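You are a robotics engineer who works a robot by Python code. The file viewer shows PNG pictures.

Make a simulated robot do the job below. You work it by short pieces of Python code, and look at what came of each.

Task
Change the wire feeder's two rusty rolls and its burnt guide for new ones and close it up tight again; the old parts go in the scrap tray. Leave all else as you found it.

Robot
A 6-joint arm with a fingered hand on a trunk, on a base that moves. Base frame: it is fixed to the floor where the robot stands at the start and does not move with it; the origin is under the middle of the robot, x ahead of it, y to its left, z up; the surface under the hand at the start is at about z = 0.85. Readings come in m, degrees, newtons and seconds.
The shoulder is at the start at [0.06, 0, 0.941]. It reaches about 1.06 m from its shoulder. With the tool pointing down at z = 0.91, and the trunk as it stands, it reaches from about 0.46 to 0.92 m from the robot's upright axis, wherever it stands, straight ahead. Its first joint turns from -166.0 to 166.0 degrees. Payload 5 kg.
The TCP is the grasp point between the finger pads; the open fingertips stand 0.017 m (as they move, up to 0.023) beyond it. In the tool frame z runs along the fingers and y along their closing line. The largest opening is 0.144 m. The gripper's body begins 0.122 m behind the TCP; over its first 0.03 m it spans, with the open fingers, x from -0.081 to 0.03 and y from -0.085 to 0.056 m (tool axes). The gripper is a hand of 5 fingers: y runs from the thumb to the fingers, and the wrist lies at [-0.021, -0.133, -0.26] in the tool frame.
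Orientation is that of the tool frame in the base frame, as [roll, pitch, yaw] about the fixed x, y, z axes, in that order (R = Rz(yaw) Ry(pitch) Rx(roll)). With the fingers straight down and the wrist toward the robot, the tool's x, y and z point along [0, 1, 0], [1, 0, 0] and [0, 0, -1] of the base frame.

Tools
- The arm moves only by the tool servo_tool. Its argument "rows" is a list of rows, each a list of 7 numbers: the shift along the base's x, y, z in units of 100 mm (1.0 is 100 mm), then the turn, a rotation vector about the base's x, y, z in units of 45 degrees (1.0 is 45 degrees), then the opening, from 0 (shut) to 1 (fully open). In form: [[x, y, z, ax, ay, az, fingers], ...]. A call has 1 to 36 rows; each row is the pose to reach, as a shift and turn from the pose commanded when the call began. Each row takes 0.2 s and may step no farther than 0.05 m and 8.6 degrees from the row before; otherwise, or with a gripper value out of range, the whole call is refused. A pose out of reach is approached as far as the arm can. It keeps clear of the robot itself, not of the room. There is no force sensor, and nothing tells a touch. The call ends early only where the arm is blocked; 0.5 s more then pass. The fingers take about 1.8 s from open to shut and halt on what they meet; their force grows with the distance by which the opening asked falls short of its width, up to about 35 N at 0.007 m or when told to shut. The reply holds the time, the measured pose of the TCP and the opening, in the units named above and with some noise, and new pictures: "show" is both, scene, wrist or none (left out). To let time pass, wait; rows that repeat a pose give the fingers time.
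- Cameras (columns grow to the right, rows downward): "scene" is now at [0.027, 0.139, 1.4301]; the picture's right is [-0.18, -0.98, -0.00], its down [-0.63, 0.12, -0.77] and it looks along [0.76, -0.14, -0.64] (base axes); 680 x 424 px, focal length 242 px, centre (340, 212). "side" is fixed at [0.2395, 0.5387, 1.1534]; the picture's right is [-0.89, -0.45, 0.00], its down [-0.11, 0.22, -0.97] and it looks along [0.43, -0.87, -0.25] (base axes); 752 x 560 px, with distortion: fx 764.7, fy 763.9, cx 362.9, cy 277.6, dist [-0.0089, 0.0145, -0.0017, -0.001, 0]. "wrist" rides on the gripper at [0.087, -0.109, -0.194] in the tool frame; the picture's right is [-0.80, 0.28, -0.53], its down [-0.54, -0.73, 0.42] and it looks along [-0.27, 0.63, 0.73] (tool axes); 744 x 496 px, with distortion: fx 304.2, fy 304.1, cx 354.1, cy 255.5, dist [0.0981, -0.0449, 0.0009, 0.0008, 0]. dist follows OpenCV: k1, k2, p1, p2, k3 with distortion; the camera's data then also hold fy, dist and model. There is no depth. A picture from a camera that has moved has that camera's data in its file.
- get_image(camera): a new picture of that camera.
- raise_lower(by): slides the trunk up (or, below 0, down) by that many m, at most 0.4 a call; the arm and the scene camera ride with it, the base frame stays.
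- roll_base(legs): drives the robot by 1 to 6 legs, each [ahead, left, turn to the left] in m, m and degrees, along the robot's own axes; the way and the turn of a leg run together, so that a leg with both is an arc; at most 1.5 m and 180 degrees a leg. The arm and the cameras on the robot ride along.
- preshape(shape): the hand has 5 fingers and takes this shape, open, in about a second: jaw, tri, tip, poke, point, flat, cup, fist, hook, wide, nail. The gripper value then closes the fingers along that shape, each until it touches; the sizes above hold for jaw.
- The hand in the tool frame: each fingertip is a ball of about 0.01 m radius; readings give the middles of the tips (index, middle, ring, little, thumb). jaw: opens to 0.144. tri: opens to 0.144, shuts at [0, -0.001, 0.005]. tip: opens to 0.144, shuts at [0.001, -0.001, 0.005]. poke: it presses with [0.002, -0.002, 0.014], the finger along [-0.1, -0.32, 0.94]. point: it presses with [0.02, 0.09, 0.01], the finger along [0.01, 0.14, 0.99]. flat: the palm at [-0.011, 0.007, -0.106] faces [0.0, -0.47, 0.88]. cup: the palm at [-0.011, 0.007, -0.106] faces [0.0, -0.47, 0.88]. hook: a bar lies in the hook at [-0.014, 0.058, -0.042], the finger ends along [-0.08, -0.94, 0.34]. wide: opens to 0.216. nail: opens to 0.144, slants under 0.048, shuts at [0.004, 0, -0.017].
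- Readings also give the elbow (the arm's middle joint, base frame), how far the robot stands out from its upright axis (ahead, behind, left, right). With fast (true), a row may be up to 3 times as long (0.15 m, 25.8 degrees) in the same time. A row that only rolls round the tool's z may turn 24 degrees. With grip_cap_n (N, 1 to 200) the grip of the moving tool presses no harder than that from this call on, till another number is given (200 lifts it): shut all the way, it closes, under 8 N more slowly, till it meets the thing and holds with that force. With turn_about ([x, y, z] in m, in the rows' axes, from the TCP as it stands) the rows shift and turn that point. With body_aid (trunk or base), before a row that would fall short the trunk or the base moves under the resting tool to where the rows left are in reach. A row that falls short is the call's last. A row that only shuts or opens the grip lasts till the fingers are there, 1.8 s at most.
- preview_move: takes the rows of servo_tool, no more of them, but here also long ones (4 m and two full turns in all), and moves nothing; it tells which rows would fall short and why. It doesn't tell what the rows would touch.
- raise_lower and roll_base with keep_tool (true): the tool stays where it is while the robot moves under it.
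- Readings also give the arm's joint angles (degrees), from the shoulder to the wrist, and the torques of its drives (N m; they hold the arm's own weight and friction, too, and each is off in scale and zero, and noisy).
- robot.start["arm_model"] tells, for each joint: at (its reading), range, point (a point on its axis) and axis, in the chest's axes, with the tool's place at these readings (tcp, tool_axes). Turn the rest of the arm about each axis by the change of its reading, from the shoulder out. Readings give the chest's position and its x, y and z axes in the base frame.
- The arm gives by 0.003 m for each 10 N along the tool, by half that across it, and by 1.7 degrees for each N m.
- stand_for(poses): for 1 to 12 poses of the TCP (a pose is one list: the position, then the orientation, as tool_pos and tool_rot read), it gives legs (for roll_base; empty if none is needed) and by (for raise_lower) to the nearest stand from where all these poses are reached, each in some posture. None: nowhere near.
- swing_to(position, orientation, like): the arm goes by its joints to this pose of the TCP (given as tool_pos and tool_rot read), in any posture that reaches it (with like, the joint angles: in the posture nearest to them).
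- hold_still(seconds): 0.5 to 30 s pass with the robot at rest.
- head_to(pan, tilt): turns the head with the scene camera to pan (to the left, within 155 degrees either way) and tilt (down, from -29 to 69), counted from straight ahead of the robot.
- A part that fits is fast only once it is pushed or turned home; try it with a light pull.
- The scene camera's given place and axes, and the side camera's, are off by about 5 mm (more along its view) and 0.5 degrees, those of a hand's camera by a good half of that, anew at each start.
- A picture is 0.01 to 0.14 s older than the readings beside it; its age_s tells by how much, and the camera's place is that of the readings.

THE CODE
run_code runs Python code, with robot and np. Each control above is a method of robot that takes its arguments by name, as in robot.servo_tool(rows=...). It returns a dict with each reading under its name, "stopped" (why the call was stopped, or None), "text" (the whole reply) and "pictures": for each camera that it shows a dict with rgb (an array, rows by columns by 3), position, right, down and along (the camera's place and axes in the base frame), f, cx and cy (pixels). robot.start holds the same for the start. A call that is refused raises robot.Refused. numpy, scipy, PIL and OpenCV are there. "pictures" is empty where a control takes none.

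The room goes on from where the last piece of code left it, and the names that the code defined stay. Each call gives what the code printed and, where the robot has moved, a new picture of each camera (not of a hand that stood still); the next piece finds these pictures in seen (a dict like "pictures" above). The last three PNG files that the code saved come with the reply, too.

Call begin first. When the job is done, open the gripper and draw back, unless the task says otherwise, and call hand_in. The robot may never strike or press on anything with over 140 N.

Request:
begin()

```text
The code runs in /workdir/runs/start0.
clock: 0.0
tool_pos: [0.4237, -0.3651, 1.0589]
tool_rot: [180.0, 0.0, 90.0]
grip_width: 0.1434
shape: jaw
fingertips: [[0.008, 0.0809, 0.0056], [-0.0157, 0.0817, 0.0055], [-0.0396, 0.0836, 0.0], [-0.0606, 0.0799, -0.0263], [0.0003, -0.0829, 0.0028]]
joint angles: [59.3, -0.1, 0.0, 91.9, 9.1, 83.7, -89.8]
joint torques: [-0.87, -20.51, -0.31, -15.2, 2.42, 0.07, 0.13]
elbow: [0.0795, -0.0345, 1.2924]
trunk travel left (down, up): [-0.35, 0.24]
robot x, y, heading: [0.0004, 0.0007, -0.1]
stands out: [0.531, 0.319, 0.319, 0.455]
chest position: [0.0003, -0.0004, 0.9414]
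chest axes: [[1.0, 0.0, -0.0003], [0.0, 1.0, 0.0005], [0.0003, -0.0005, 1.0]]
head pan, tilt: [-10.5, 39.5]
at 0 s; pictures: scene, wrist, side
```

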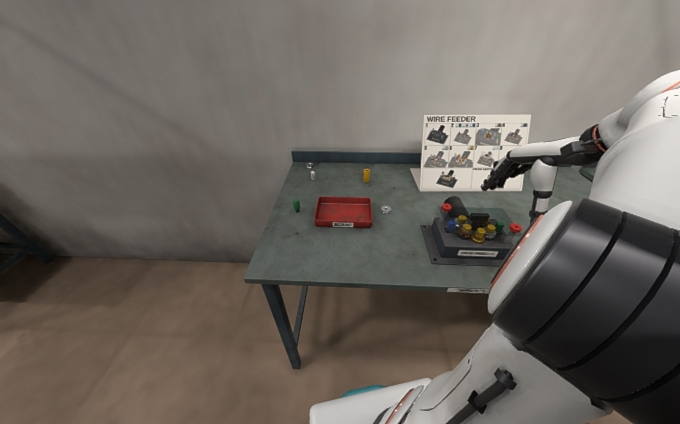

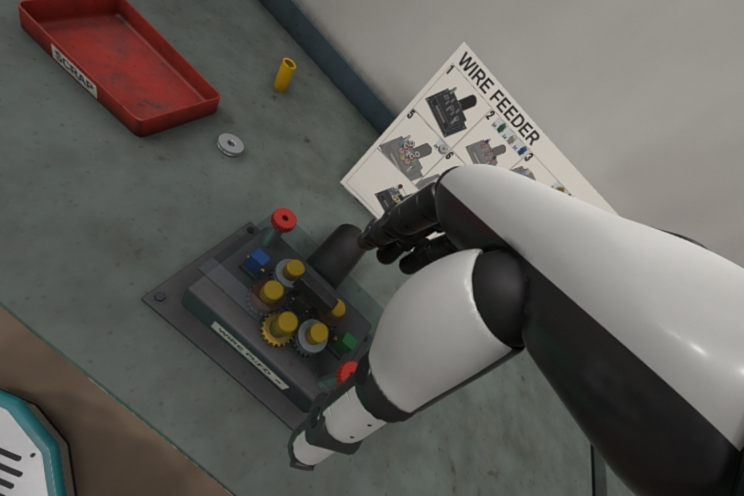

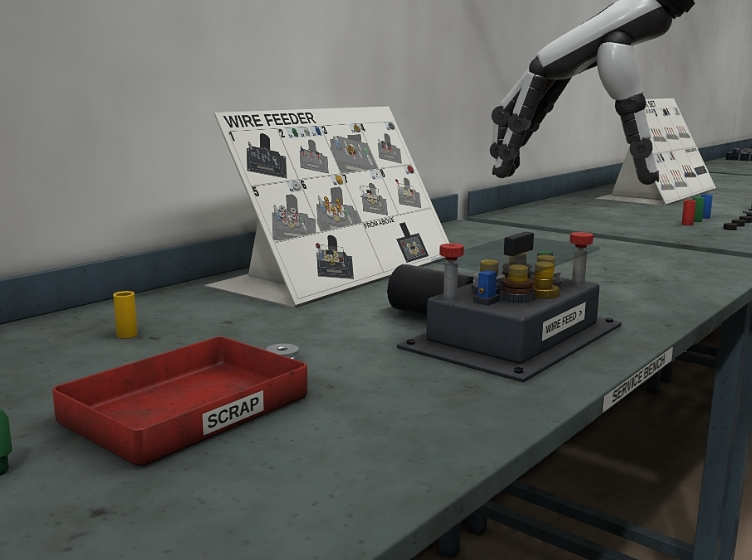

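```python
from PIL import Image
import cv2, json
print(robot.start.keys())
for k,v in robot.start.items():
    if k not in('pictures','text'): print(k, v)
for k,p in robot.start['pictures'].items():
    print(k,{a:b for a,b in p.items() if a!='rgb'})
def crop(p,box,s,name):
    im=Image.fromarray(p['rgb'] if isinstance(p,dict) else p).crop(box)
    im=im.resize((int(im.width*s),int(im.height*s)),Image.LANCZOS); im.save(name); return im
P=robot.start['pictures']
crop(P['side'],(200,95,470,315),5,'a.png')
crop(P['side'],(370,210,640,390),5,'b.png')
crop(P['wrist'],(130,180,400,440),4,'c.png')
```

```text
dict_keys(['stopped', 'text', 'clock', 'tool_pos', 'tool_rot', 'grip_width', 'shape', 'fingertips', 'joint angles', 'joint torques', 'elbow', 'trunk travel left (down, up)', 'robot x, y, heading', 'stands out', 'chest position', 'chest axes', 'head pan, tilt', 'pictures', 'arm_model'])
stopped None
clock 0.0
tool_pos [0.4237, -0.3651, 1.0589]
tool_rot [180.0, 0.0, 90.0]
grip_width 0.1434
shape jaw
fingertips [[0.008, 0.0809, 0.0056], [-0.0157, 0.0817, 0.0055], [-0.0396, 0.0836, 0.0], [-0.0606, 0.0799, -0.0263], [0.0003, -0.0829, 0.0028]]
joint angles [59.3, -0.1, 0.0, 91.9, 9.1, 83.7, -89.8]
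joint torques [-0.87, -20.51, -0.31, -15.2, 2.42, 0.07, 0.13]
elbow [0.0795, -0.0345, 1.2924]
trunk travel left (down, up) [-0.35, 0.24]
robot x, y, heading [0.0004, 0.0007, -0.1]
stands out [0.531, 0.319, 0.319, 0.455]
chest position [0.0003, -0.0004, 0.9414]
chest axes [[1.0, 0.0, -0.0003], [0.0, 1.0, 0.0005], [0.0003, -0.0005, 1.0]]
head pan, tilt [-10.5, 39.5]
arm_model {'at': [59.31, -0.1, 0.0, 91.95, 9.13, 83.68, -89.8], 'range': [[-164.0, 164.0], [-84.0, 118.0], [0.0, 0.0], [2.0, 147.0], [-164.0, 164.0], [-164.0, 164.0], [-172.0, 172.0]], 'point': [[0.0598, 0.0004, -0.1714], [0.0597, 0.0005, 0.0003], [0.0596, 0.0007, 0.1064], [0.0793, -0.0324, 0.3541], [0.1469, -0.1464, 0.3891], [0.2892, -0.3861, 0.3803], [0.3313, -0.3862, 0.3244]], 'axis': [[0.0003, -0.0005, -1.0], [0.86, 0.5103, 0.0], [0.0, 0.0, 0.0], [0.86, 0.5103, 0.0], [0.5101, -0.8595, -0.0316], [0.9926, 0.0027, 0.1216], [0.6018, -0.0007, -0.7987]], 'slides': [False, False, False, False, False, False, False], 'tcp': [0.4225, -0.365, 0.12], 'tool_axes': [[0.0004, 1.0, -0.0005], [1.0, -0.0004, -0.0001], [-0.0001, -0.0005, -1.0]]}
scene {'position': array([0.027 , 0.139 , 1.4301]), 'right': array([-1.824e-01, -9.832e-01, -5.000e-04]), 'down': array([-0.6252,  0.1164, -0.7717]), 'along': array([ 0.7588, -0.1405, -0.636 ]), 'f': 241.5, 'cx': 340.0, 'cy': 212.0, 'age_s': 0.098}
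wrist {'position': array([ 0.3134, -0.2797,  1.2544]), 'right': array([ 0.2834, -0.7971,  0.5332]), 'down': array([-0.7263, -0.5415, -0.4235]), 'along': array([ 0.6263, -0.2672, -0.7324]), 'f': 304.2, 'cx': 354.1, 'cy': 255.5, 'fy': 304.1, 'dist': array([ 0.0981, -0.0449,  0.0009,  0.0008,  0.    ]), 'model': 'radial', 'age_s': 0.114}
side {'position': array([0.2395, 0.5387, 1.1534]), 'right': array([-0.8943, -0.4474,  0.    ]), 'down': array([-0.111 ,  0.2219, -0.9687]), 'along': array([ 0.4334, -0.8664, -0.2481]), 'f': 764.7, 'cx': 362.9, 'cy': 277.6, 'fy': 763.9, 'dist': array([-0.0089,  0.0145, -0.0017, -0.001 ,  0.    ]), 'model': 'radial', 'age_s': 0.092}
at 0 s; pictures: a.png, b.png, c.png
```

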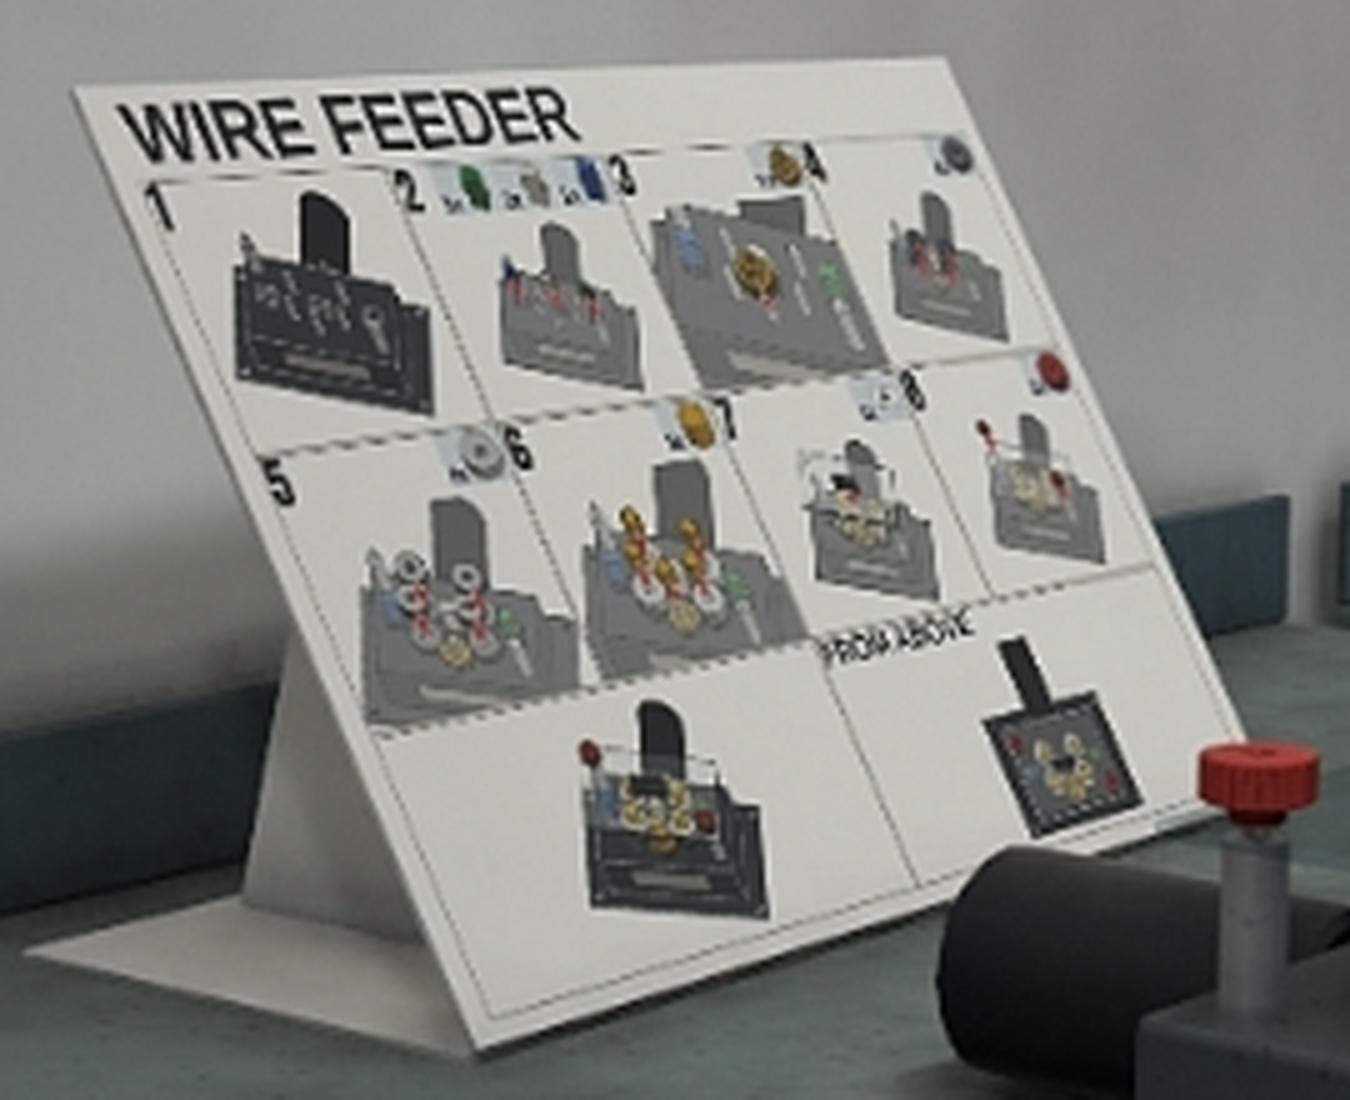

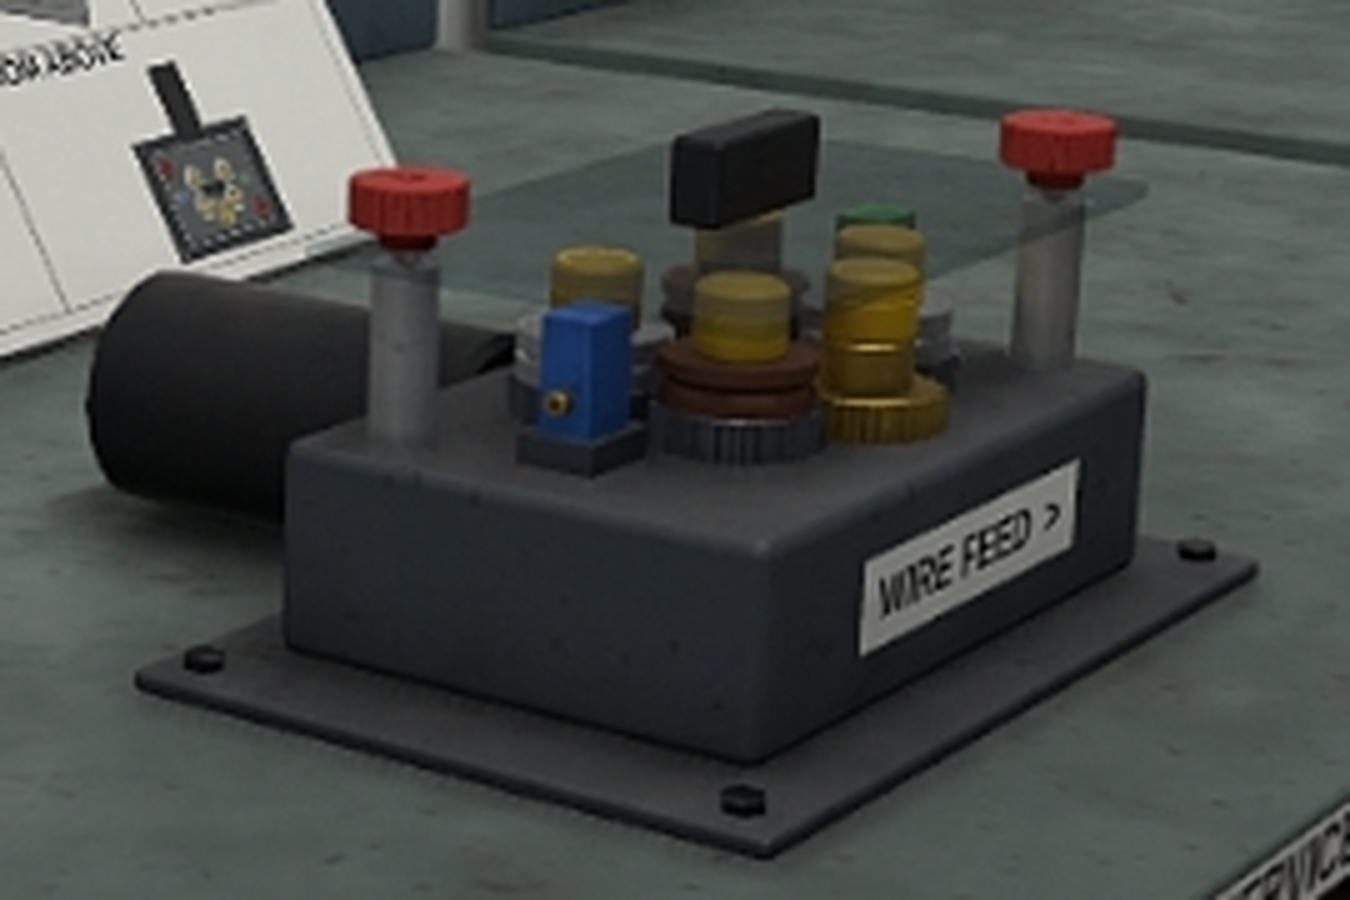

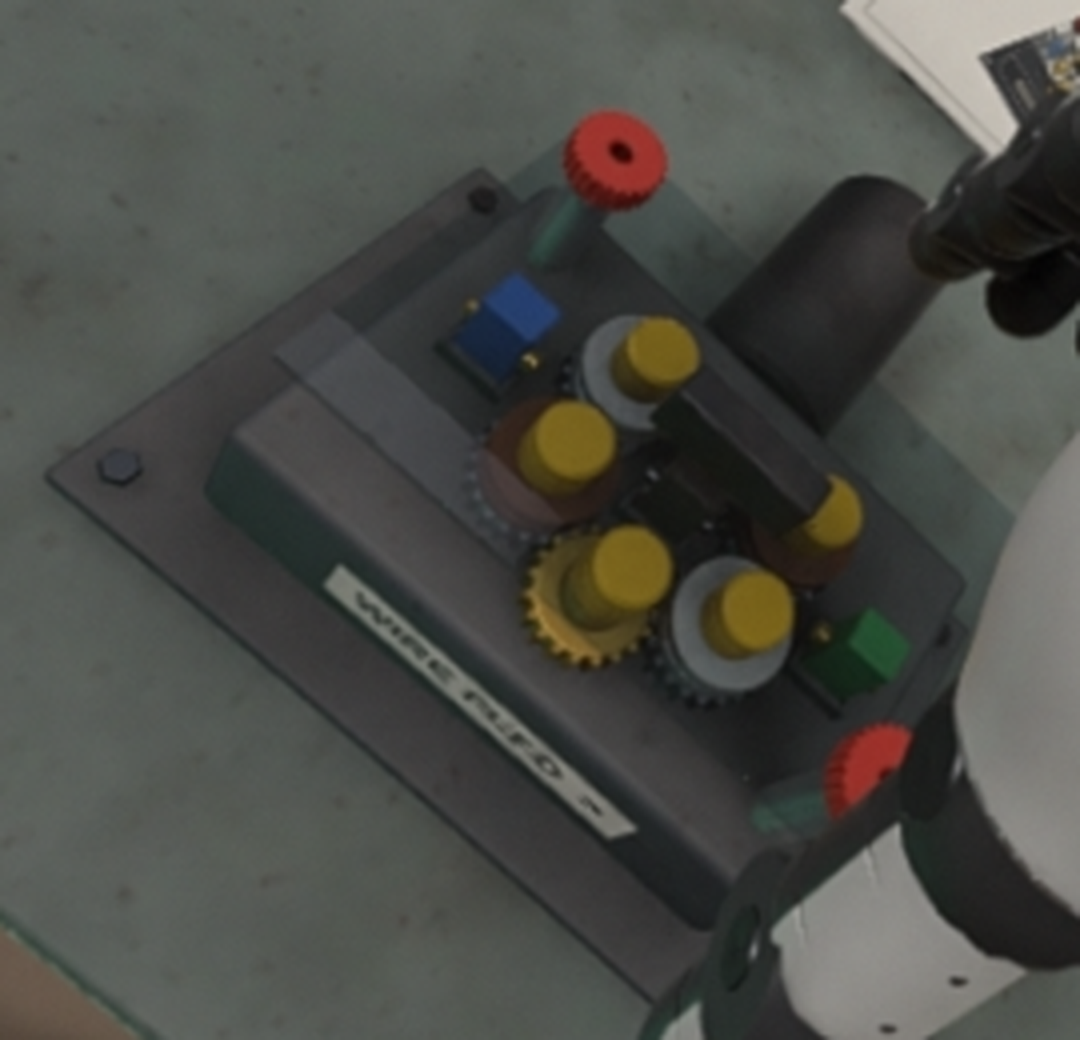

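```python
from scipy.spatial.transform import Rotation as Rot
import time
def camK(p):
    return np.array([[p['f'],0,p['cx']],[0,p.get('fy',p['f']),p['cy']],[0,0,1.]]), np.array(p.get('dist',np.zeros(5)),float)
def camR(p):
    M=np.array([p['right'],p['down'],p['along']]).T
    u,s,vt=np.linalg.svd(M); return u@vt
def ray(p,uv):
    K,d=camK(p)
    n=cv2.undistortPointsIter(np.array([[uv]],float),K,d,None,None,(cv2.TERM_CRITERIA_COUNT|cv2.TERM_CRITERIA_EPS,50,1e-9))[0,0]
    v=camR(p)@np.array([n[0],n[1],1.]); return np.array(p['position']),v/np.linalg.norm(v)
def onz(p,uv,z):
    o,v=ray(p,uv); return o+v*(z-o[2])/v[2]
def proj(p,X):
    K,d=camK(p); X=np.atleast_2d(np.array(X,float))
    Xc=(X-p['position'])@camR(p)
    return cv2.projectPoints(Xc,np.zeros(3),np.zeros(3),K,d)[0][:,0]
def tri(obs):
    A=np.zeros((3,3));b=np.zeros(3);R=[]
    for p,uv in obs:
        o,v=ray(p,uv);M=np.eye(3)-np.outer(v,v);A+=M;b+=M@o;R.append((o,M))
    X=np.linalg.solve(A,b); return X,[round(float(np.linalg.norm(M@(X-o))),4) for o,M in R]
np.set_printoptions(precision=4,suppress=True,linewidth=160)
P0=robot.start['pictures']
print('nutL',tri([(P0['side'],(370+410/5,210+180/5)),(P0['wrist'],(130+619/4,180+152/4)),(P0['scene'],(446.5,206))]))
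print('nutR',tri([(P0['side'],(370+1060/5,210+120/5)),(P0['wrist'],(130+888/4,180+772/4)),(P0['scene'],(516,227))]))
print('bolt FL',tri([(P0['side'],(370+742/5,210+795/5)),(P0['wrist'],(130+120/4,180+466/4))]))
print('roll',tri([(P0['side'],(282,348)),(P0['wrist'],(231,143)),(P0['scene'],(386,208))]))
for n,uv in dict(roll2=(309,166),white=(313,179),green=(297,211),yellow=(366,182),trayFL=(316,226),trayFR=(371,227),trayBL=(319,203),trayBR=(370,203),tableFL=(245,279),cardL=(421,191),cardR=(522,191)).items():
    print(n,onz(P0['scene'],uv,0.85))
crop(P0['scene'],(270,140,420,240),8,'a.png')
crop(P0['scene'],(400,100,600,280),6,'b.png')
```

```text
nutL (array([ 0.54  , -0.2877,  0.9713]), [0.0046, 0.0028, 0.0021])
nutR (array([ 0.4195, -0.4287,  0.9705]), [0.0047, 0.0039, 0.002])
bolt FL (array([ 0.4375, -0.2246,  0.8555]), [0.0029, 0.0029])
roll (array([ 0.6953, -0.1602,  0.8615]), [0.0043, 0.0034, 0.0015])
roll2 [1.0964 0.0958 0.85  ]
white [0.9725 0.0882 0.85  ]
green [0.7549 0.1703 0.85  ]
yellow [ 0.9042 -0.1411  0.85  ]
trayFL [0.6583 0.1083 0.85  ]
trayFR [ 0.6178 -0.0811  0.85  ]
trayBL [0.7894 0.0823 0.85  ]
trayBR [ 0.7525 -0.116   0.85  ]
tableFL [0.4755 0.3292 0.85  ]
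cardL [ 0.7936 -0.3507  0.85  ]
cardR [ 0.7156 -0.7696  0.85  ]
at 0 s; pictures: a.png, b.png
```

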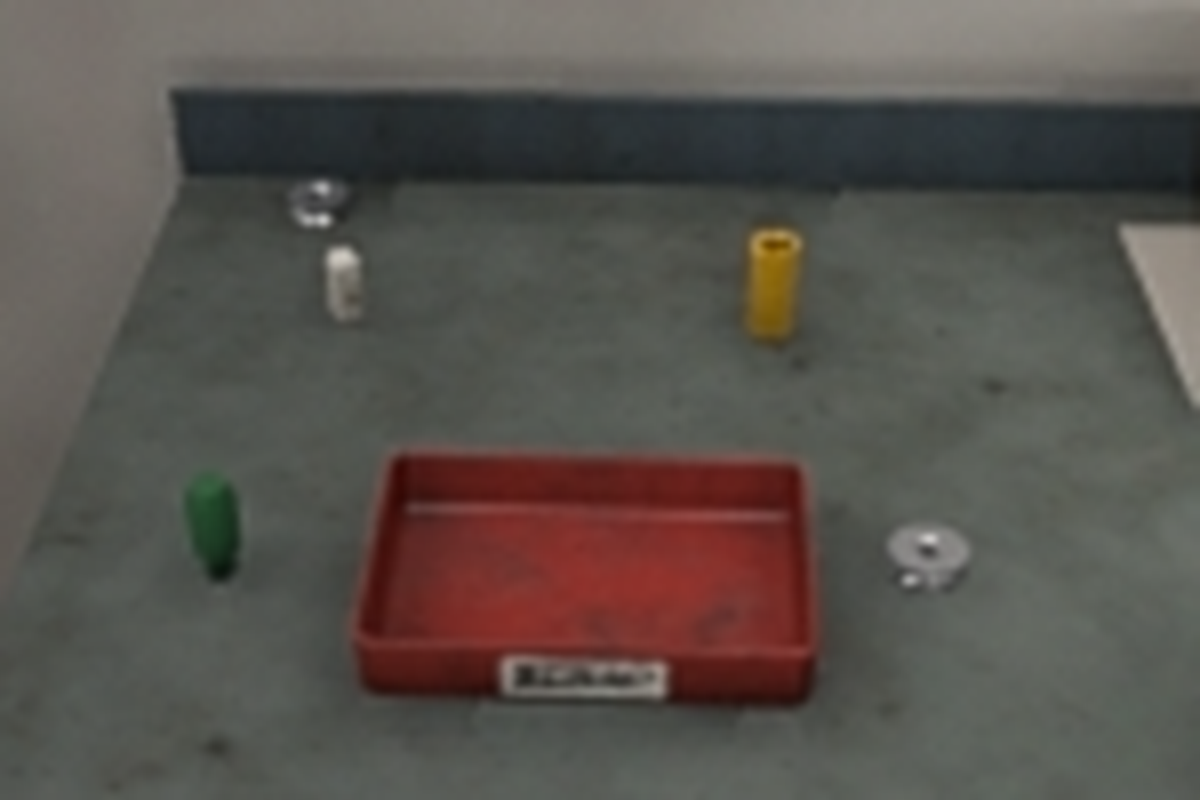

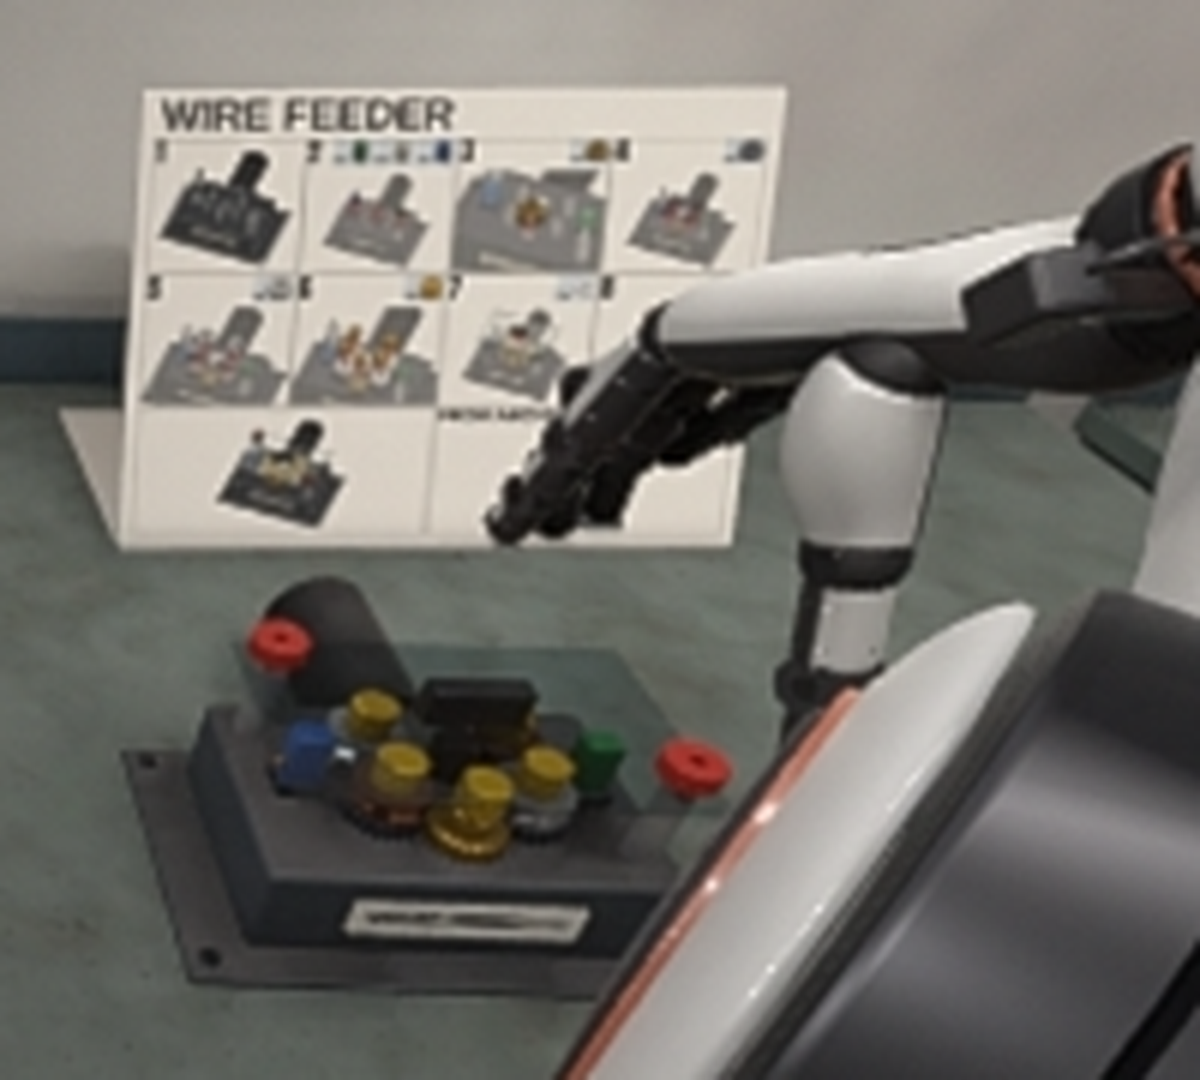

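```python
def RPY(r): return Rot.from_euler('xyz',r,degrees=True)
S={'p':np.array(robot.start['tool_pos']),'R':RPY(robot.start['tool_rot']),'g':1.0,'last':robot.start}
def rep(r,full=False):
    s=f"t={r.get('clock')} pos={r['tool_pos']} rot={r['tool_rot']} w={r['grip_width']} stop={r['stopped']} J={r['joint angles']}"
    if full: s+=f"\n tips={r['fingertips']}\n tq={r['joint torques']} base={r['robot x, y, heading']} chest={r['chest position']}"
    print(s)
def sync(r=None):
    r=r or robot.hold_still(seconds=0.5)
    S['p']=np.array(r['tool_pos']);S['R']=RPY(r['tool_rot']);S['last']=r;return r
def mkrows(wps,p0,R0,g0,step,ang):
    rows=[];p,R,g=p0,R0,g0
    for (p1,R1,g1) in wps:
        p1=p if p1 is None else np.array(p1,float);R1=R if R1 is None else R1;g1=g if g1 is None else g1
        rv=(R1*R.inv()).as_rotvec()
        n=max(1,int(np.ceil(np.linalg.norm(p1-p)/step-1e-6)),int(np.ceil(np.degrees(np.linalg.norm(rv))/ang-1e-6)))
        for i in range(1,n+1):
            rows.append((p+(p1-p)*i/n,Rot.from_rotvec(rv*i/n)*R,g+(g1-g)*i/n))
        p,R,g=p1,R1,g1
    return rows
def enc(rows,p0,R0):
    return [[*map(float,(p-p0)*10),*map(float,np.degrees((R*R0.inv()).as_rotvec())/45),float(np.clip(g,0,1))] for p,R,g in rows]
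def path(wps,step=0.03,ang=7,show='none',quiet=False,**kw):
    rows=mkrows(wps,S['p'],S['R'],S['g'],step,ang)
    while rows:
        n=min(36,len(rows))
        while n>1 and any(np.degrees((R*S['R'].inv()).magnitude())>170 for _,R,_ in rows[:n]): n-=1
        ch,rows=rows[:n],rows[n:]
        a=dict(kw)
        if show!='none' and not rows: a['show']=show
        r=robot.servo_tool(rows=enc(ch,S['p'],S['R']),**a)
        S['p'],S['R'],S['g']=ch[-1];S['last']=r
        if r['stopped']:
            print('STOPPED',r['text']);sync(r);return r
    if not quiet: rep(r)
    return r
def go(p=None,R=None,g=None,**kw): return path([(p,R,g)],**kw)
def prev(wps):
    rows=mkrows(wps,S['p'],S['R'],S['g'],0.5,40)
    r=robot.preview_move(rows=enc(rows,S['p'],S['R']));print(r['text']);return r
def img(c):
    r=robot.get_image(camera=c);S['imgr']=r
    return r['pictures'][c]
def Rdown(yaw): return RPY([180,0,90+yaw])   # yaw 0: fingers ahead (+x), thumb toward the robot
for n,o in dict(TL=((215,112),(423.9,115)),TR=((389.6,106.4),(531,114.6)),BL=((295.5,305.5),(420.2,191.3))).items():
    print(n,tri([(P0['side'],o[0]),(P0['scene'],o[1])]))
print(tri([(P0['side'],(215,112)),(P0['wrist'],(464,42))]),tri([(P0['side'],(295.5,305.5)),(P0['wrist'],(341,182))]))
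prev([((0.45,-0.45,1.1),Rdown(-30),None)])
r=robot.get_image(camera='wrist');print(r.keys());print(r['text'])
```

```text
TL (array([ 0.9332, -0.3693,  1.1143]), [0.0036, 0.0036])
TR (array([ 0.8496, -0.7826,  1.1146]), [0.0068, 0.0068])
BL (array([ 0.7907, -0.3468,  0.8484]), [0.0022, 0.0022])
(array([ 0.9338, -0.3714,  1.1159]), [0.0048, 0.0048]) (array([ 0.7907, -0.3431,  0.852 ]), [0.0055, 0.0055])
every row is in reach
fingertips at the last pose, as now bent (base frame): [[0.524, -0.483, 1.097], [0.512, -0.505, 1.096], [0.501, -0.526, 1.102], [0.488, -0.543, 1.128], [0.377, -0.409, 1.099]]
dict_keys(['stopped', 'text', 'taken', 'pictures'])
taken
at 0 s; pictures: scene, wrist, side
```

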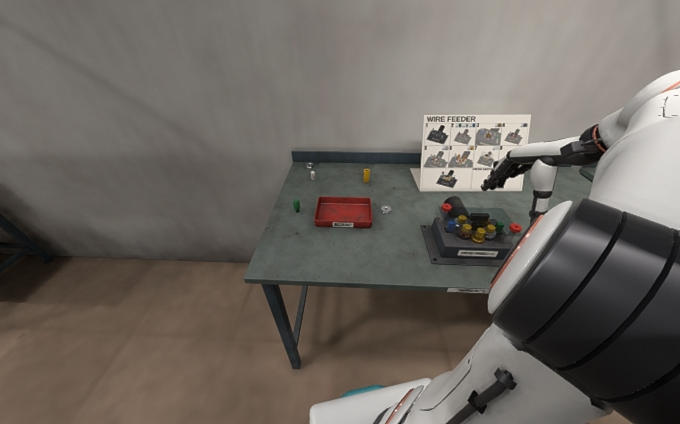

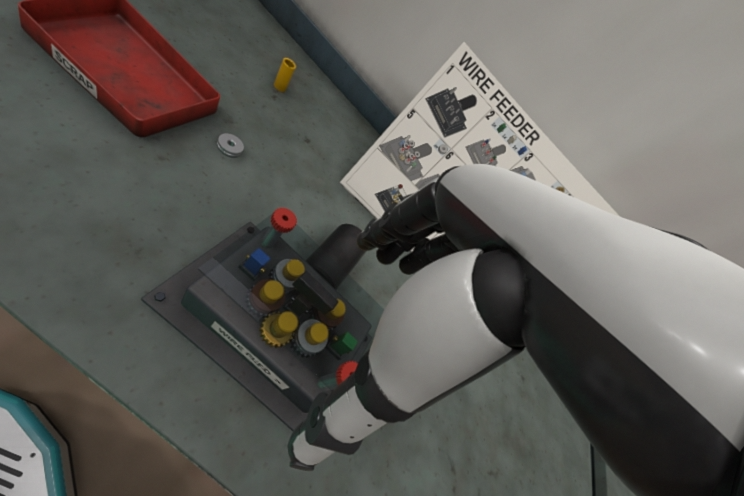

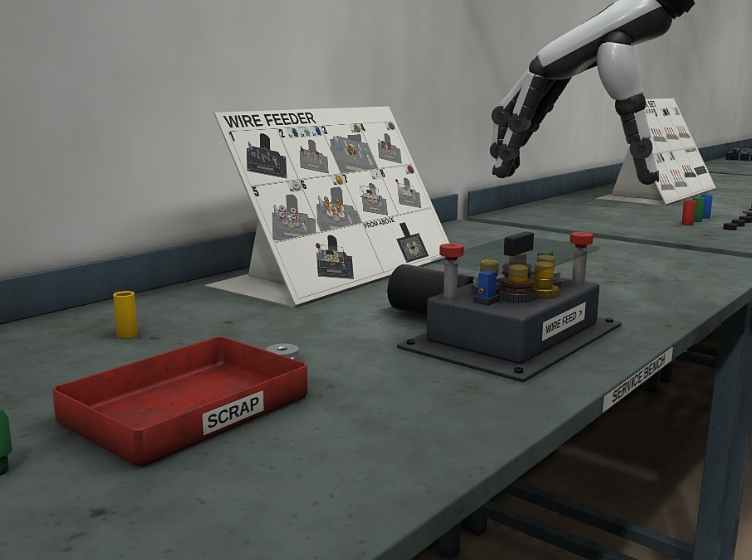

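```python
w=[((0.45,-0.45,1.1),Rdown(-20),None),((0.55,-0.68,1.06),Rdown(-35),None)]
prev(w)
r=path(w)
p=img('wrist');Pc1=p
Image.fromarray(p['rgb']).resize((1488,992),Image.LANCZOS).save('a.png')
```

```text
would fall short: row 2 (row 2: the arm is stretched; short by 0.067 m and 3.0 degrees; the last pose is in reach with the trunk moved by 0.15 m; with body_aid the robot looks for a place from which the rows are in reach)
fingertips at the last pose, as now bent (base frame): [[0.621, -0.72, 1.057], [0.607, -0.741, 1.056], [0.595, -0.76, 1.062], [0.58, -0.776, 1.088], [0.481, -0.633, 1.059]]
t=4.0 pos=[0.5215, -0.6199, 1.0703] rot=[180.0, -0.1, 59.0] w=0.1437 stop=None J=[59.4, 56.4, 0.0, 5.5, -15.1, 102.0, -56.5]
at 4 s; pictures: scene, wrist, side, a.png
```

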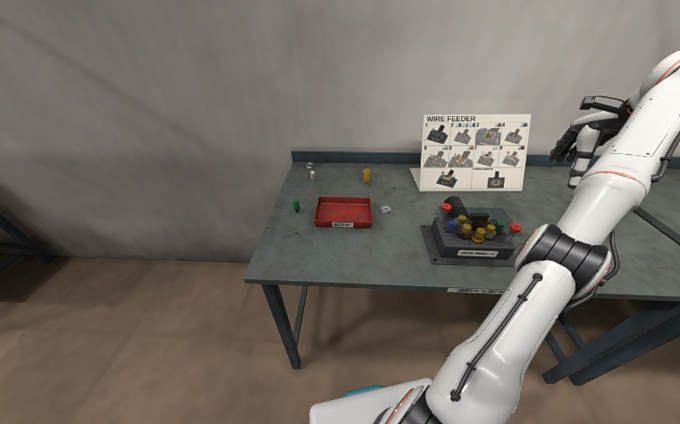

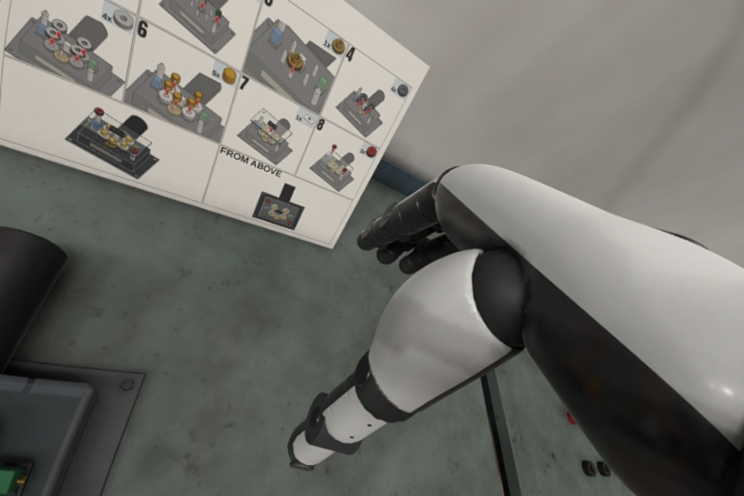

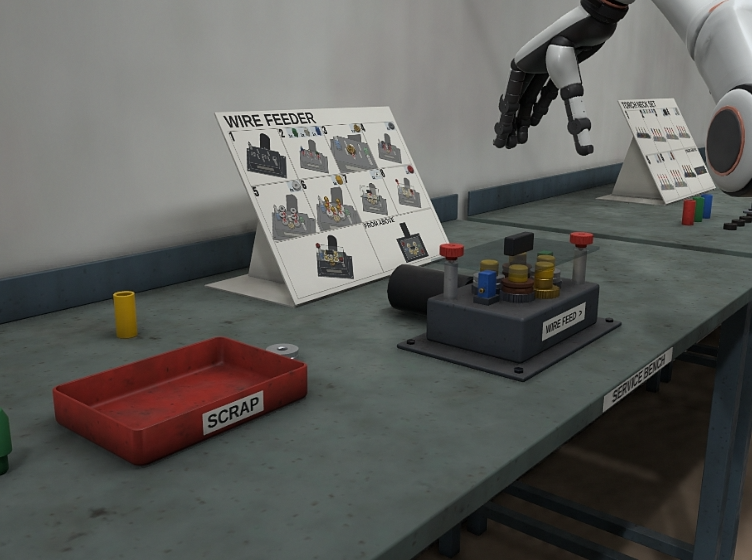

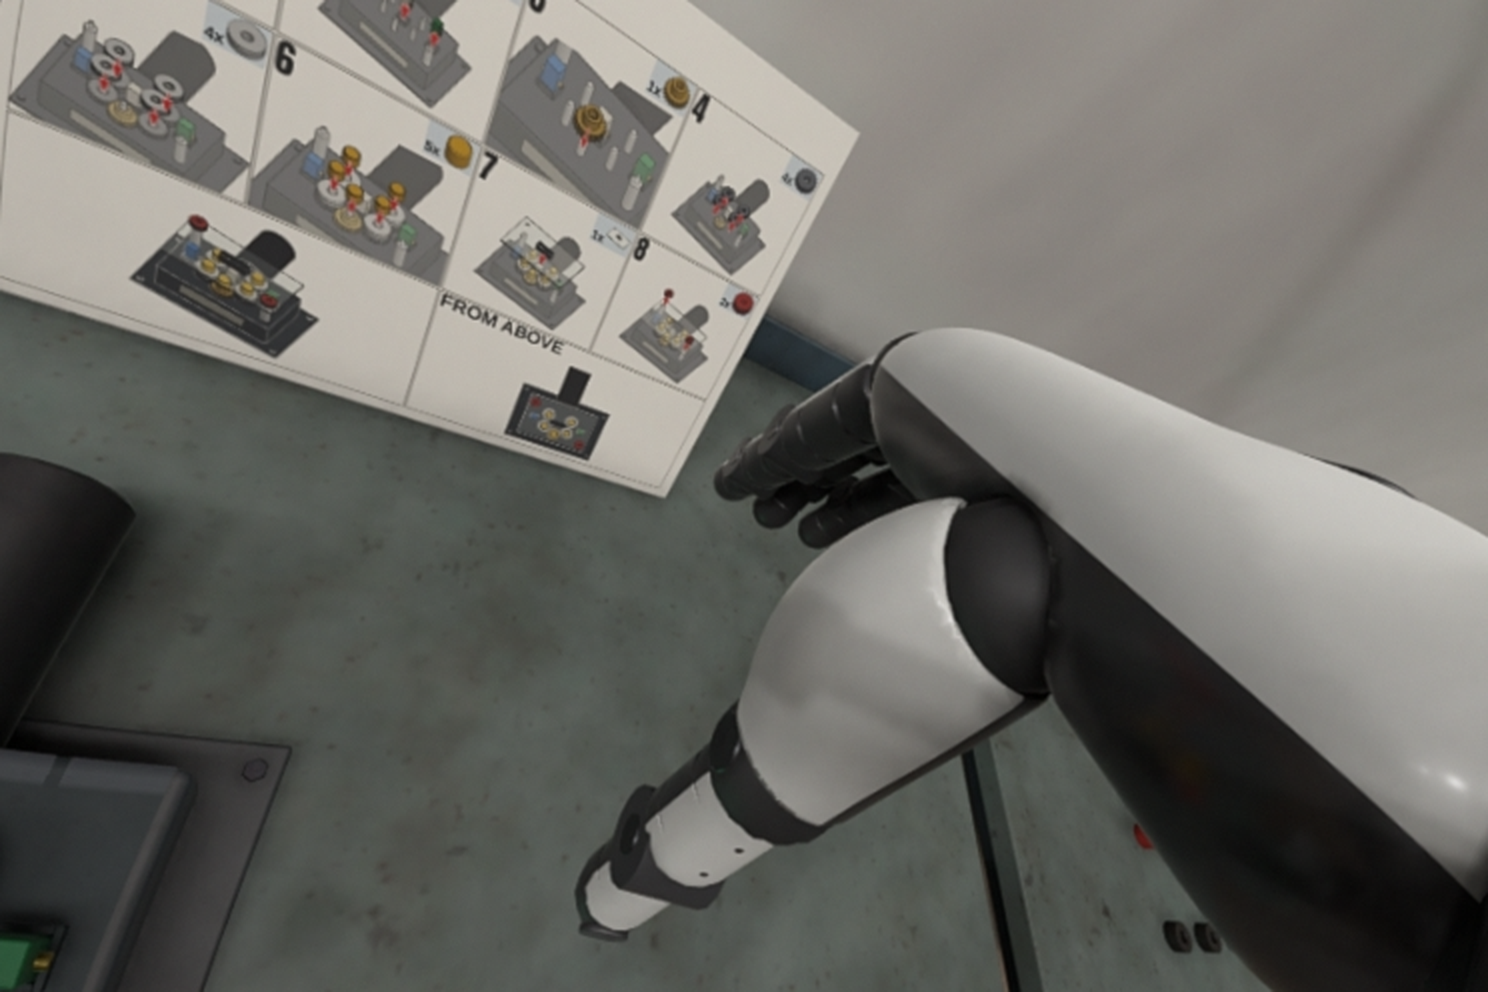

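```python
print(S['last']['text']);print(S['last'].keys())
r=robot.servo_tool(rows=[[0,0,0,0,0,0,1]]);print(r['text'])
sync(r)
```

```text
clock: 4.0
tool_pos: [0.5215, -0.6199, 1.0703]
tool_rot: [180.0, -0.1, 59.0]
grip_width: 0.1437
shape: jaw
fingertips: [[0.008, 0.0809, 0.0056], [-0.0157, 0.0817, 0.0055], [-0.0396, 0.0836, 0.0], [-0.0608, 0.0804, -0.0265], [0.0003, -0.0829, 0.0028]]
joint angles: [59.4, 56.4, 0.0, 5.5, -15.1, 102.0, -56.5]
joint torques: [-0.76, -40.19, 0.32, -13.56, 1.27, -1.0, 0.14]
elbow: [0.2223, -0.2724, 1.1029]
out of reach, approached as far as the arm can: row 11 (row 11: the arm is stretched; short by 0.011 m and 1.0 degrees)
joints allow a turn about the tool's z of: [0.0, 0.0]
trunk travel left (down, up): [-0.35, 0.24]
robot x, y, heading: [0.0004, 0.0007, -0.1]
stands out: [0.613, 0.319, 0.319, 0.728]
chest position: [0.0016, -0.0021, 0.9398]
chest axes: [[1.0, 0.0, -0.0008], [0.0, 1.0, 0.0015], [0.0008, -0.0015, 1.0]]
head pan, tilt: [-10.5, 39.5]
dict_keys(['stopped', 'text', 'clock', 'tool_pos', 'tool_rot', 'grip_width', 'shape', 'fingertips', 'joint angles', 'joint torques', 'elbow', 'out of reach, approached as far as the arm can', "joints allow a turn about the tool's z of", 'trunk travel left (down, up)', 'robot x, y, heading', 'stands out', 'chest position', 'chest axes', 'head pan, tilt', 'pictures'])
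clock: 4.2
tool_pos: [0.5214, -0.6198, 1.0702]
tool_rot: [-179.9, -0.1, 59.0]
grip_width: 0.1437
shape: jaw
fingertips: [[0.008, 0.0809, 0.0056], [-0.0157, 0.0817, 0.0055], [-0.0396, 0.0836, 0.0], [-0.0608, 0.0804, -0.0265], [0.0003, -0.0829, 0.0028]]
joint angles: [59.4, 56.3, 0.0, 5.6, -15.1, 102.0, -56.5]
joint torques: [-0.76, -40.21, -0.13, -13.67, 1.25, -1.01, 0.14]
elbow: [0.2223, -0.2724, 1.1029]
joints allow a turn about the tool's z of: [0.0, 0.0]
trunk travel left (down, up): [-0.35, 0.24]
robot x, y, heading: [0.0004, 0.0007, -0.1]
stands out: [0.613, 0.319, 0.319, 0.728]
chest position: [0.0016, -0.0021, 0.9398]
chest axes: [[1.0, 0.0, -0.0008], [0.0, 1.0, 0.0015], [0.0008, -0.0015, 1.0]]
head pan, tilt: [-10.5, 39.5]
at 4 s; pictures: scene, wrist, side
```

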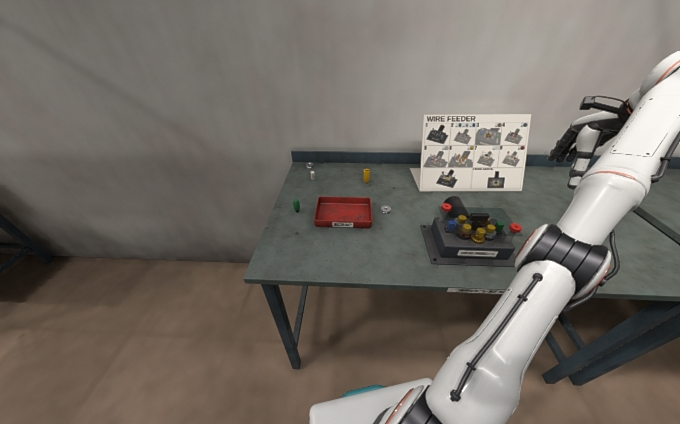

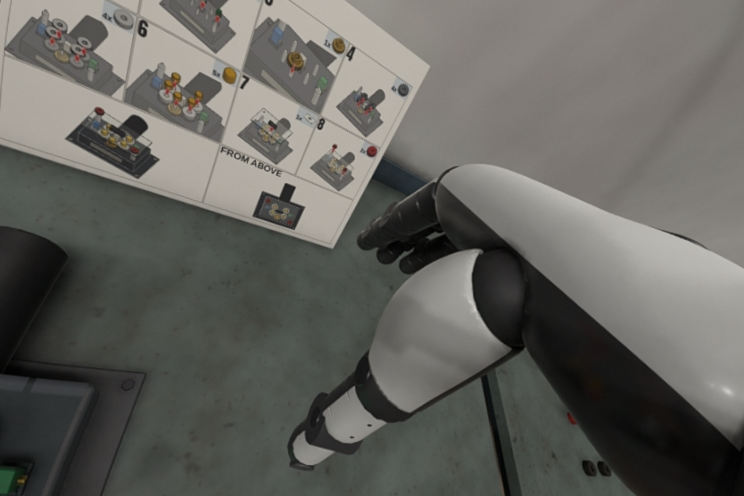

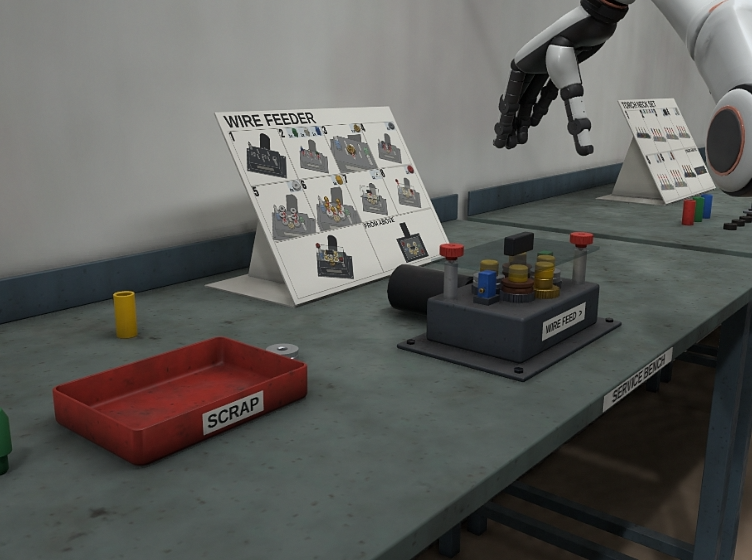

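```python
from scipy.optimize import least_squares
AM=robot.start['arm_model'];JI=[0,1,3,4,5,6]
_ax=np.array(AM['axis']);_pt=np.array(AM['point']);_at=np.array(AM['at']);_rg=np.array(AM['range'])
_R0=np.array(AM['tool_axes']).T
def fk(q,allpts=False):
    R=np.eye(3);t=np.zeros(3);pts=[]
    for j in JI:
        pts.append(R@_pt[j]+t)
        Rj=cv2.Rodrigues(_ax[j]/np.linalg.norm(_ax[j])*np.radians(q[j]-_at[j]))[0]
        t=t+R@(_pt[j]-Rj@_pt[j]);R=R@Rj
    if allpts: return np.array(pts)
    return R@np.array(AM['tcp'])+t,R@_R0
def ik(p,R,q0,base=None):
    if base is None:
        l=S['last'];base=(l['chest position'][0],l['chest position'][1],l['chest position'][2],l['robot x, y, heading'][2])
    Rb=Rot.from_euler('z',base[3],degrees=True).as_matrix()
    pc=Rb.T@(np.array(p)-np.array(base[:3]));Rc=Rb.T@R.as_matrix()
    q=np.array(q0,float)
    def f(x):
        q[JI]=x;pp,RR=fk(q);return np.r_[pp-pc,0.3*cv2.Rodrigues(RR@Rc.T)[0].ravel()]
    s=least_squares(f,np.clip(q[JI],_rg[JI,0]+.01,_rg[JI,1]-.01),bounds=(_rg[JI,0],_rg[JI,1]),x_scale=50,max_nfev=40)
    q[JI]=s.x;return q.copy(),np.linalg.norm(s.fun)
def path(wps,step=0.03,ang=7,show='none',quiet=False,**kw):
    rows=mkrows(wps,S['p'],S['R'],S['g'],step,ang)
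    while rows:
        n=min(36,len(rows))
        while n>1 and any(np.degrees((R*S['R'].inv()).magnitude())>170 for _,R,_ in rows[:n]): n-=1
        ch,rows=rows[:n],rows[n:]
        a=dict(kw)
        if show!='none' and not rows: a['show']=show
        r=robot.servo_tool(rows=enc(ch,S['p'],S['R']),**a)
        S['p'],S['R'],S['g']=ch[-1];S['last']=r
        short=[k for k in r if k.startswith('out of reach')]
        if r['stopped'] or short:
            sync(r);print('STOPPED/SHORT',r['text']);raise RuntimeError('move ended early')
    if not quiet: rep(r)
    return r
print(fk(S['last']['joint angles'])[0]+S['last']['chest position'])
Rv=Rot.from_rotvec(np.radians(-25)*np.array([np.sin(np.radians(31)),np.cos(np.radians(31)),0]))*Rdown(-31)
w=[((0.5,-0.56,1.09),None,None),((0.66,-0.60,1.06),Rv,None)]
print(ik(w[1][0],Rv,S['last']['joint angles']))
prev(w)
```

```text
[ 0.5224 -0.6206  1.0721]
(array([ 52.177 ,  62.8543,   0.    ,   2.    ,   1.552 ,  74.6173, -43.8998]), np.float64(0.048242883835541414))
would fall short: row 1, 2 (row 1: joint 3 at its end (1 is at the shoulder); short by 0.062 m and 0.0 degrees; another posture of the arm reaches the last pose; with body_aid the robot looks for a place from which the rows are in reach)
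fingertips at the last pose, as now bent (base frame): [[0.73, -0.631, 1.091], [0.719, -0.653, 1.09], [0.705, -0.672, 1.096], [0.682, -0.683, 1.119], [0.598, -0.562, 1.023]]
at 4 s; pictures: scene, wrist, side
```

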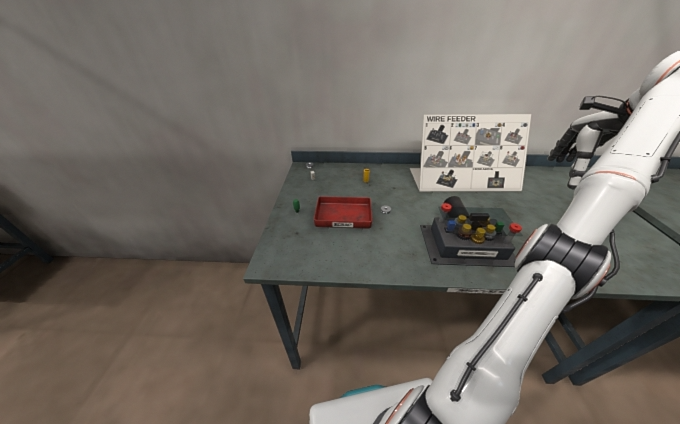

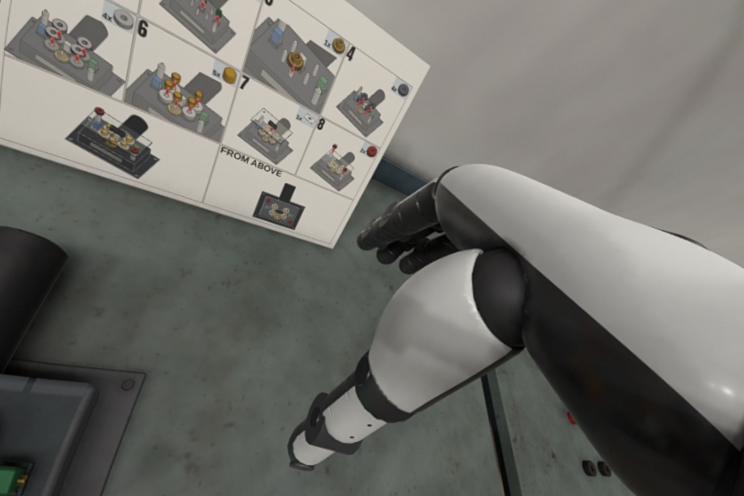

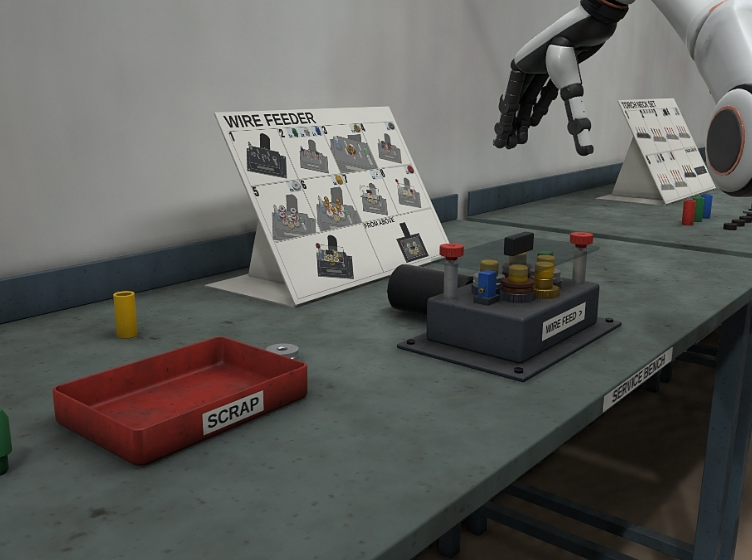

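```python
def prevrows(wps,step=0.03,ang=7):
    rows=mkrows(wps,S['p'],S['R'],S['g'],step,ang)[:36]
    r=robot.preview_move(rows=enc(rows,S['p'],S['R']));print(r['text'].split('\n')[0]);return r
prevrows([((0.5,-0.56,1.09),None,None)])
prevrows([((0.5,-0.56,1.05),None,None)])
prevrows([((0.47,-0.52,1.07),None,None)])
def yawrange(p,base,q0=None,y0=None,Rf=Rdown):
    q0=np.array(AM['at']) if q0 is None else q0
    if y0 is None: y0=np.degrees(np.arctan2(p[1]-base[1],p[0]-base[0]))
    qc,e=ik(p,Rf(y0),q0,base)
    if e>2e-3: return None
    out=[]
    for s in(-1,1):
        q=qc.copy();y=y0
        while abs(y-y0)<200:
            q2,e=ik(p,Rf(y+s*5),q,base)
            if e>1e-3 or np.abs(q2-q).max()>25 or q2[3]<18:break
            q=q2;y+=s*5
        out.append((round(y),q.round().tolist()))
    return out
for zc in (0.94,1.06,1.18):
    for p in ((0.54,-0.288,0.965),(0.42,-0.429,0.965)):
        print(zc,p,yawrange(p,(0,0,zc,0)))
```

```text
would fall short: row 1, 2, 3 (row 1: joint 3 at its end (1 is at the shoulder); short by 0.018 m and 0.0 degrees; another posture of the arm reaches the last pose; with body_aid the robot looks for a place from which the rows are in reach)
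would fall short: row 1, 2, 3 (row 1: joint 3 at its end (1 is at the shoulder); short by 0.02 m and 0.0 degrees; another posture of the arm reaches the last pose; with body_aid the robot looks for a place from which the rows are in reach)
would fall short: row 1, 2, 3, 4 (row 1: joint 3 at its end (1 is at the shoulder); short by 0.026 m and 0.0 degrees; another posture of the arm reaches the last pose; with body_aid the robot looks for a place from which the rows are in reach)
0.94 (0.54, -0.288, 0.965) [(-168, [22.0, 36.0, 0.0, 56.0, -96.0, 164.0, 67.0]), (82, [41.0, 34.0, 0.0, 60.0, -19.0, 135.0, -170.0])]
0.94 (0.42, -0.429, 0.965) [(-186, [40.0, 36.0, 0.0, 57.0, -94.0, 161.0, 69.0]), (64, [60.0, 35.0, 0.0, 59.0, -20.0, 137.0, -172.0])]
1.06 (0.54, -0.288, 0.965) [(-228, [33.0, 47.0, 0.0, 55.0, -52.0, 150.0, 135.0]), (87, [41.0, 38.0, 0.0, 70.0, -11.0, 118.0, -170.0])]
1.06 (0.42, -0.429, 0.965) [(-246, [51.0, 47.0, 0.0, 55.0, -53.0, 151.0, 133.0]), (69, [59.0, 38.0, 0.0, 69.0, -12.0, 119.0, -172.0])]
1.18 (0.54, -0.288, 0.965) [(-28, [35.0, 15.0, 0.0, 124.0, 45.0, 6.0, -53.0]), (87, [41.0, 45.0, 0.0, 76.0, -3.0, 102.0, -168.0])]
1.18 (0.42, -0.429, 0.965) [(-46, [54.0, 16.0, 0.0, 124.0, 50.0, 8.0, -60.0]), (69, [59.0, 46.0, 0.0, 75.0, -4.0, 103.0, -170.0])]
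at 4 s; pictures: scene, wrist, side
```

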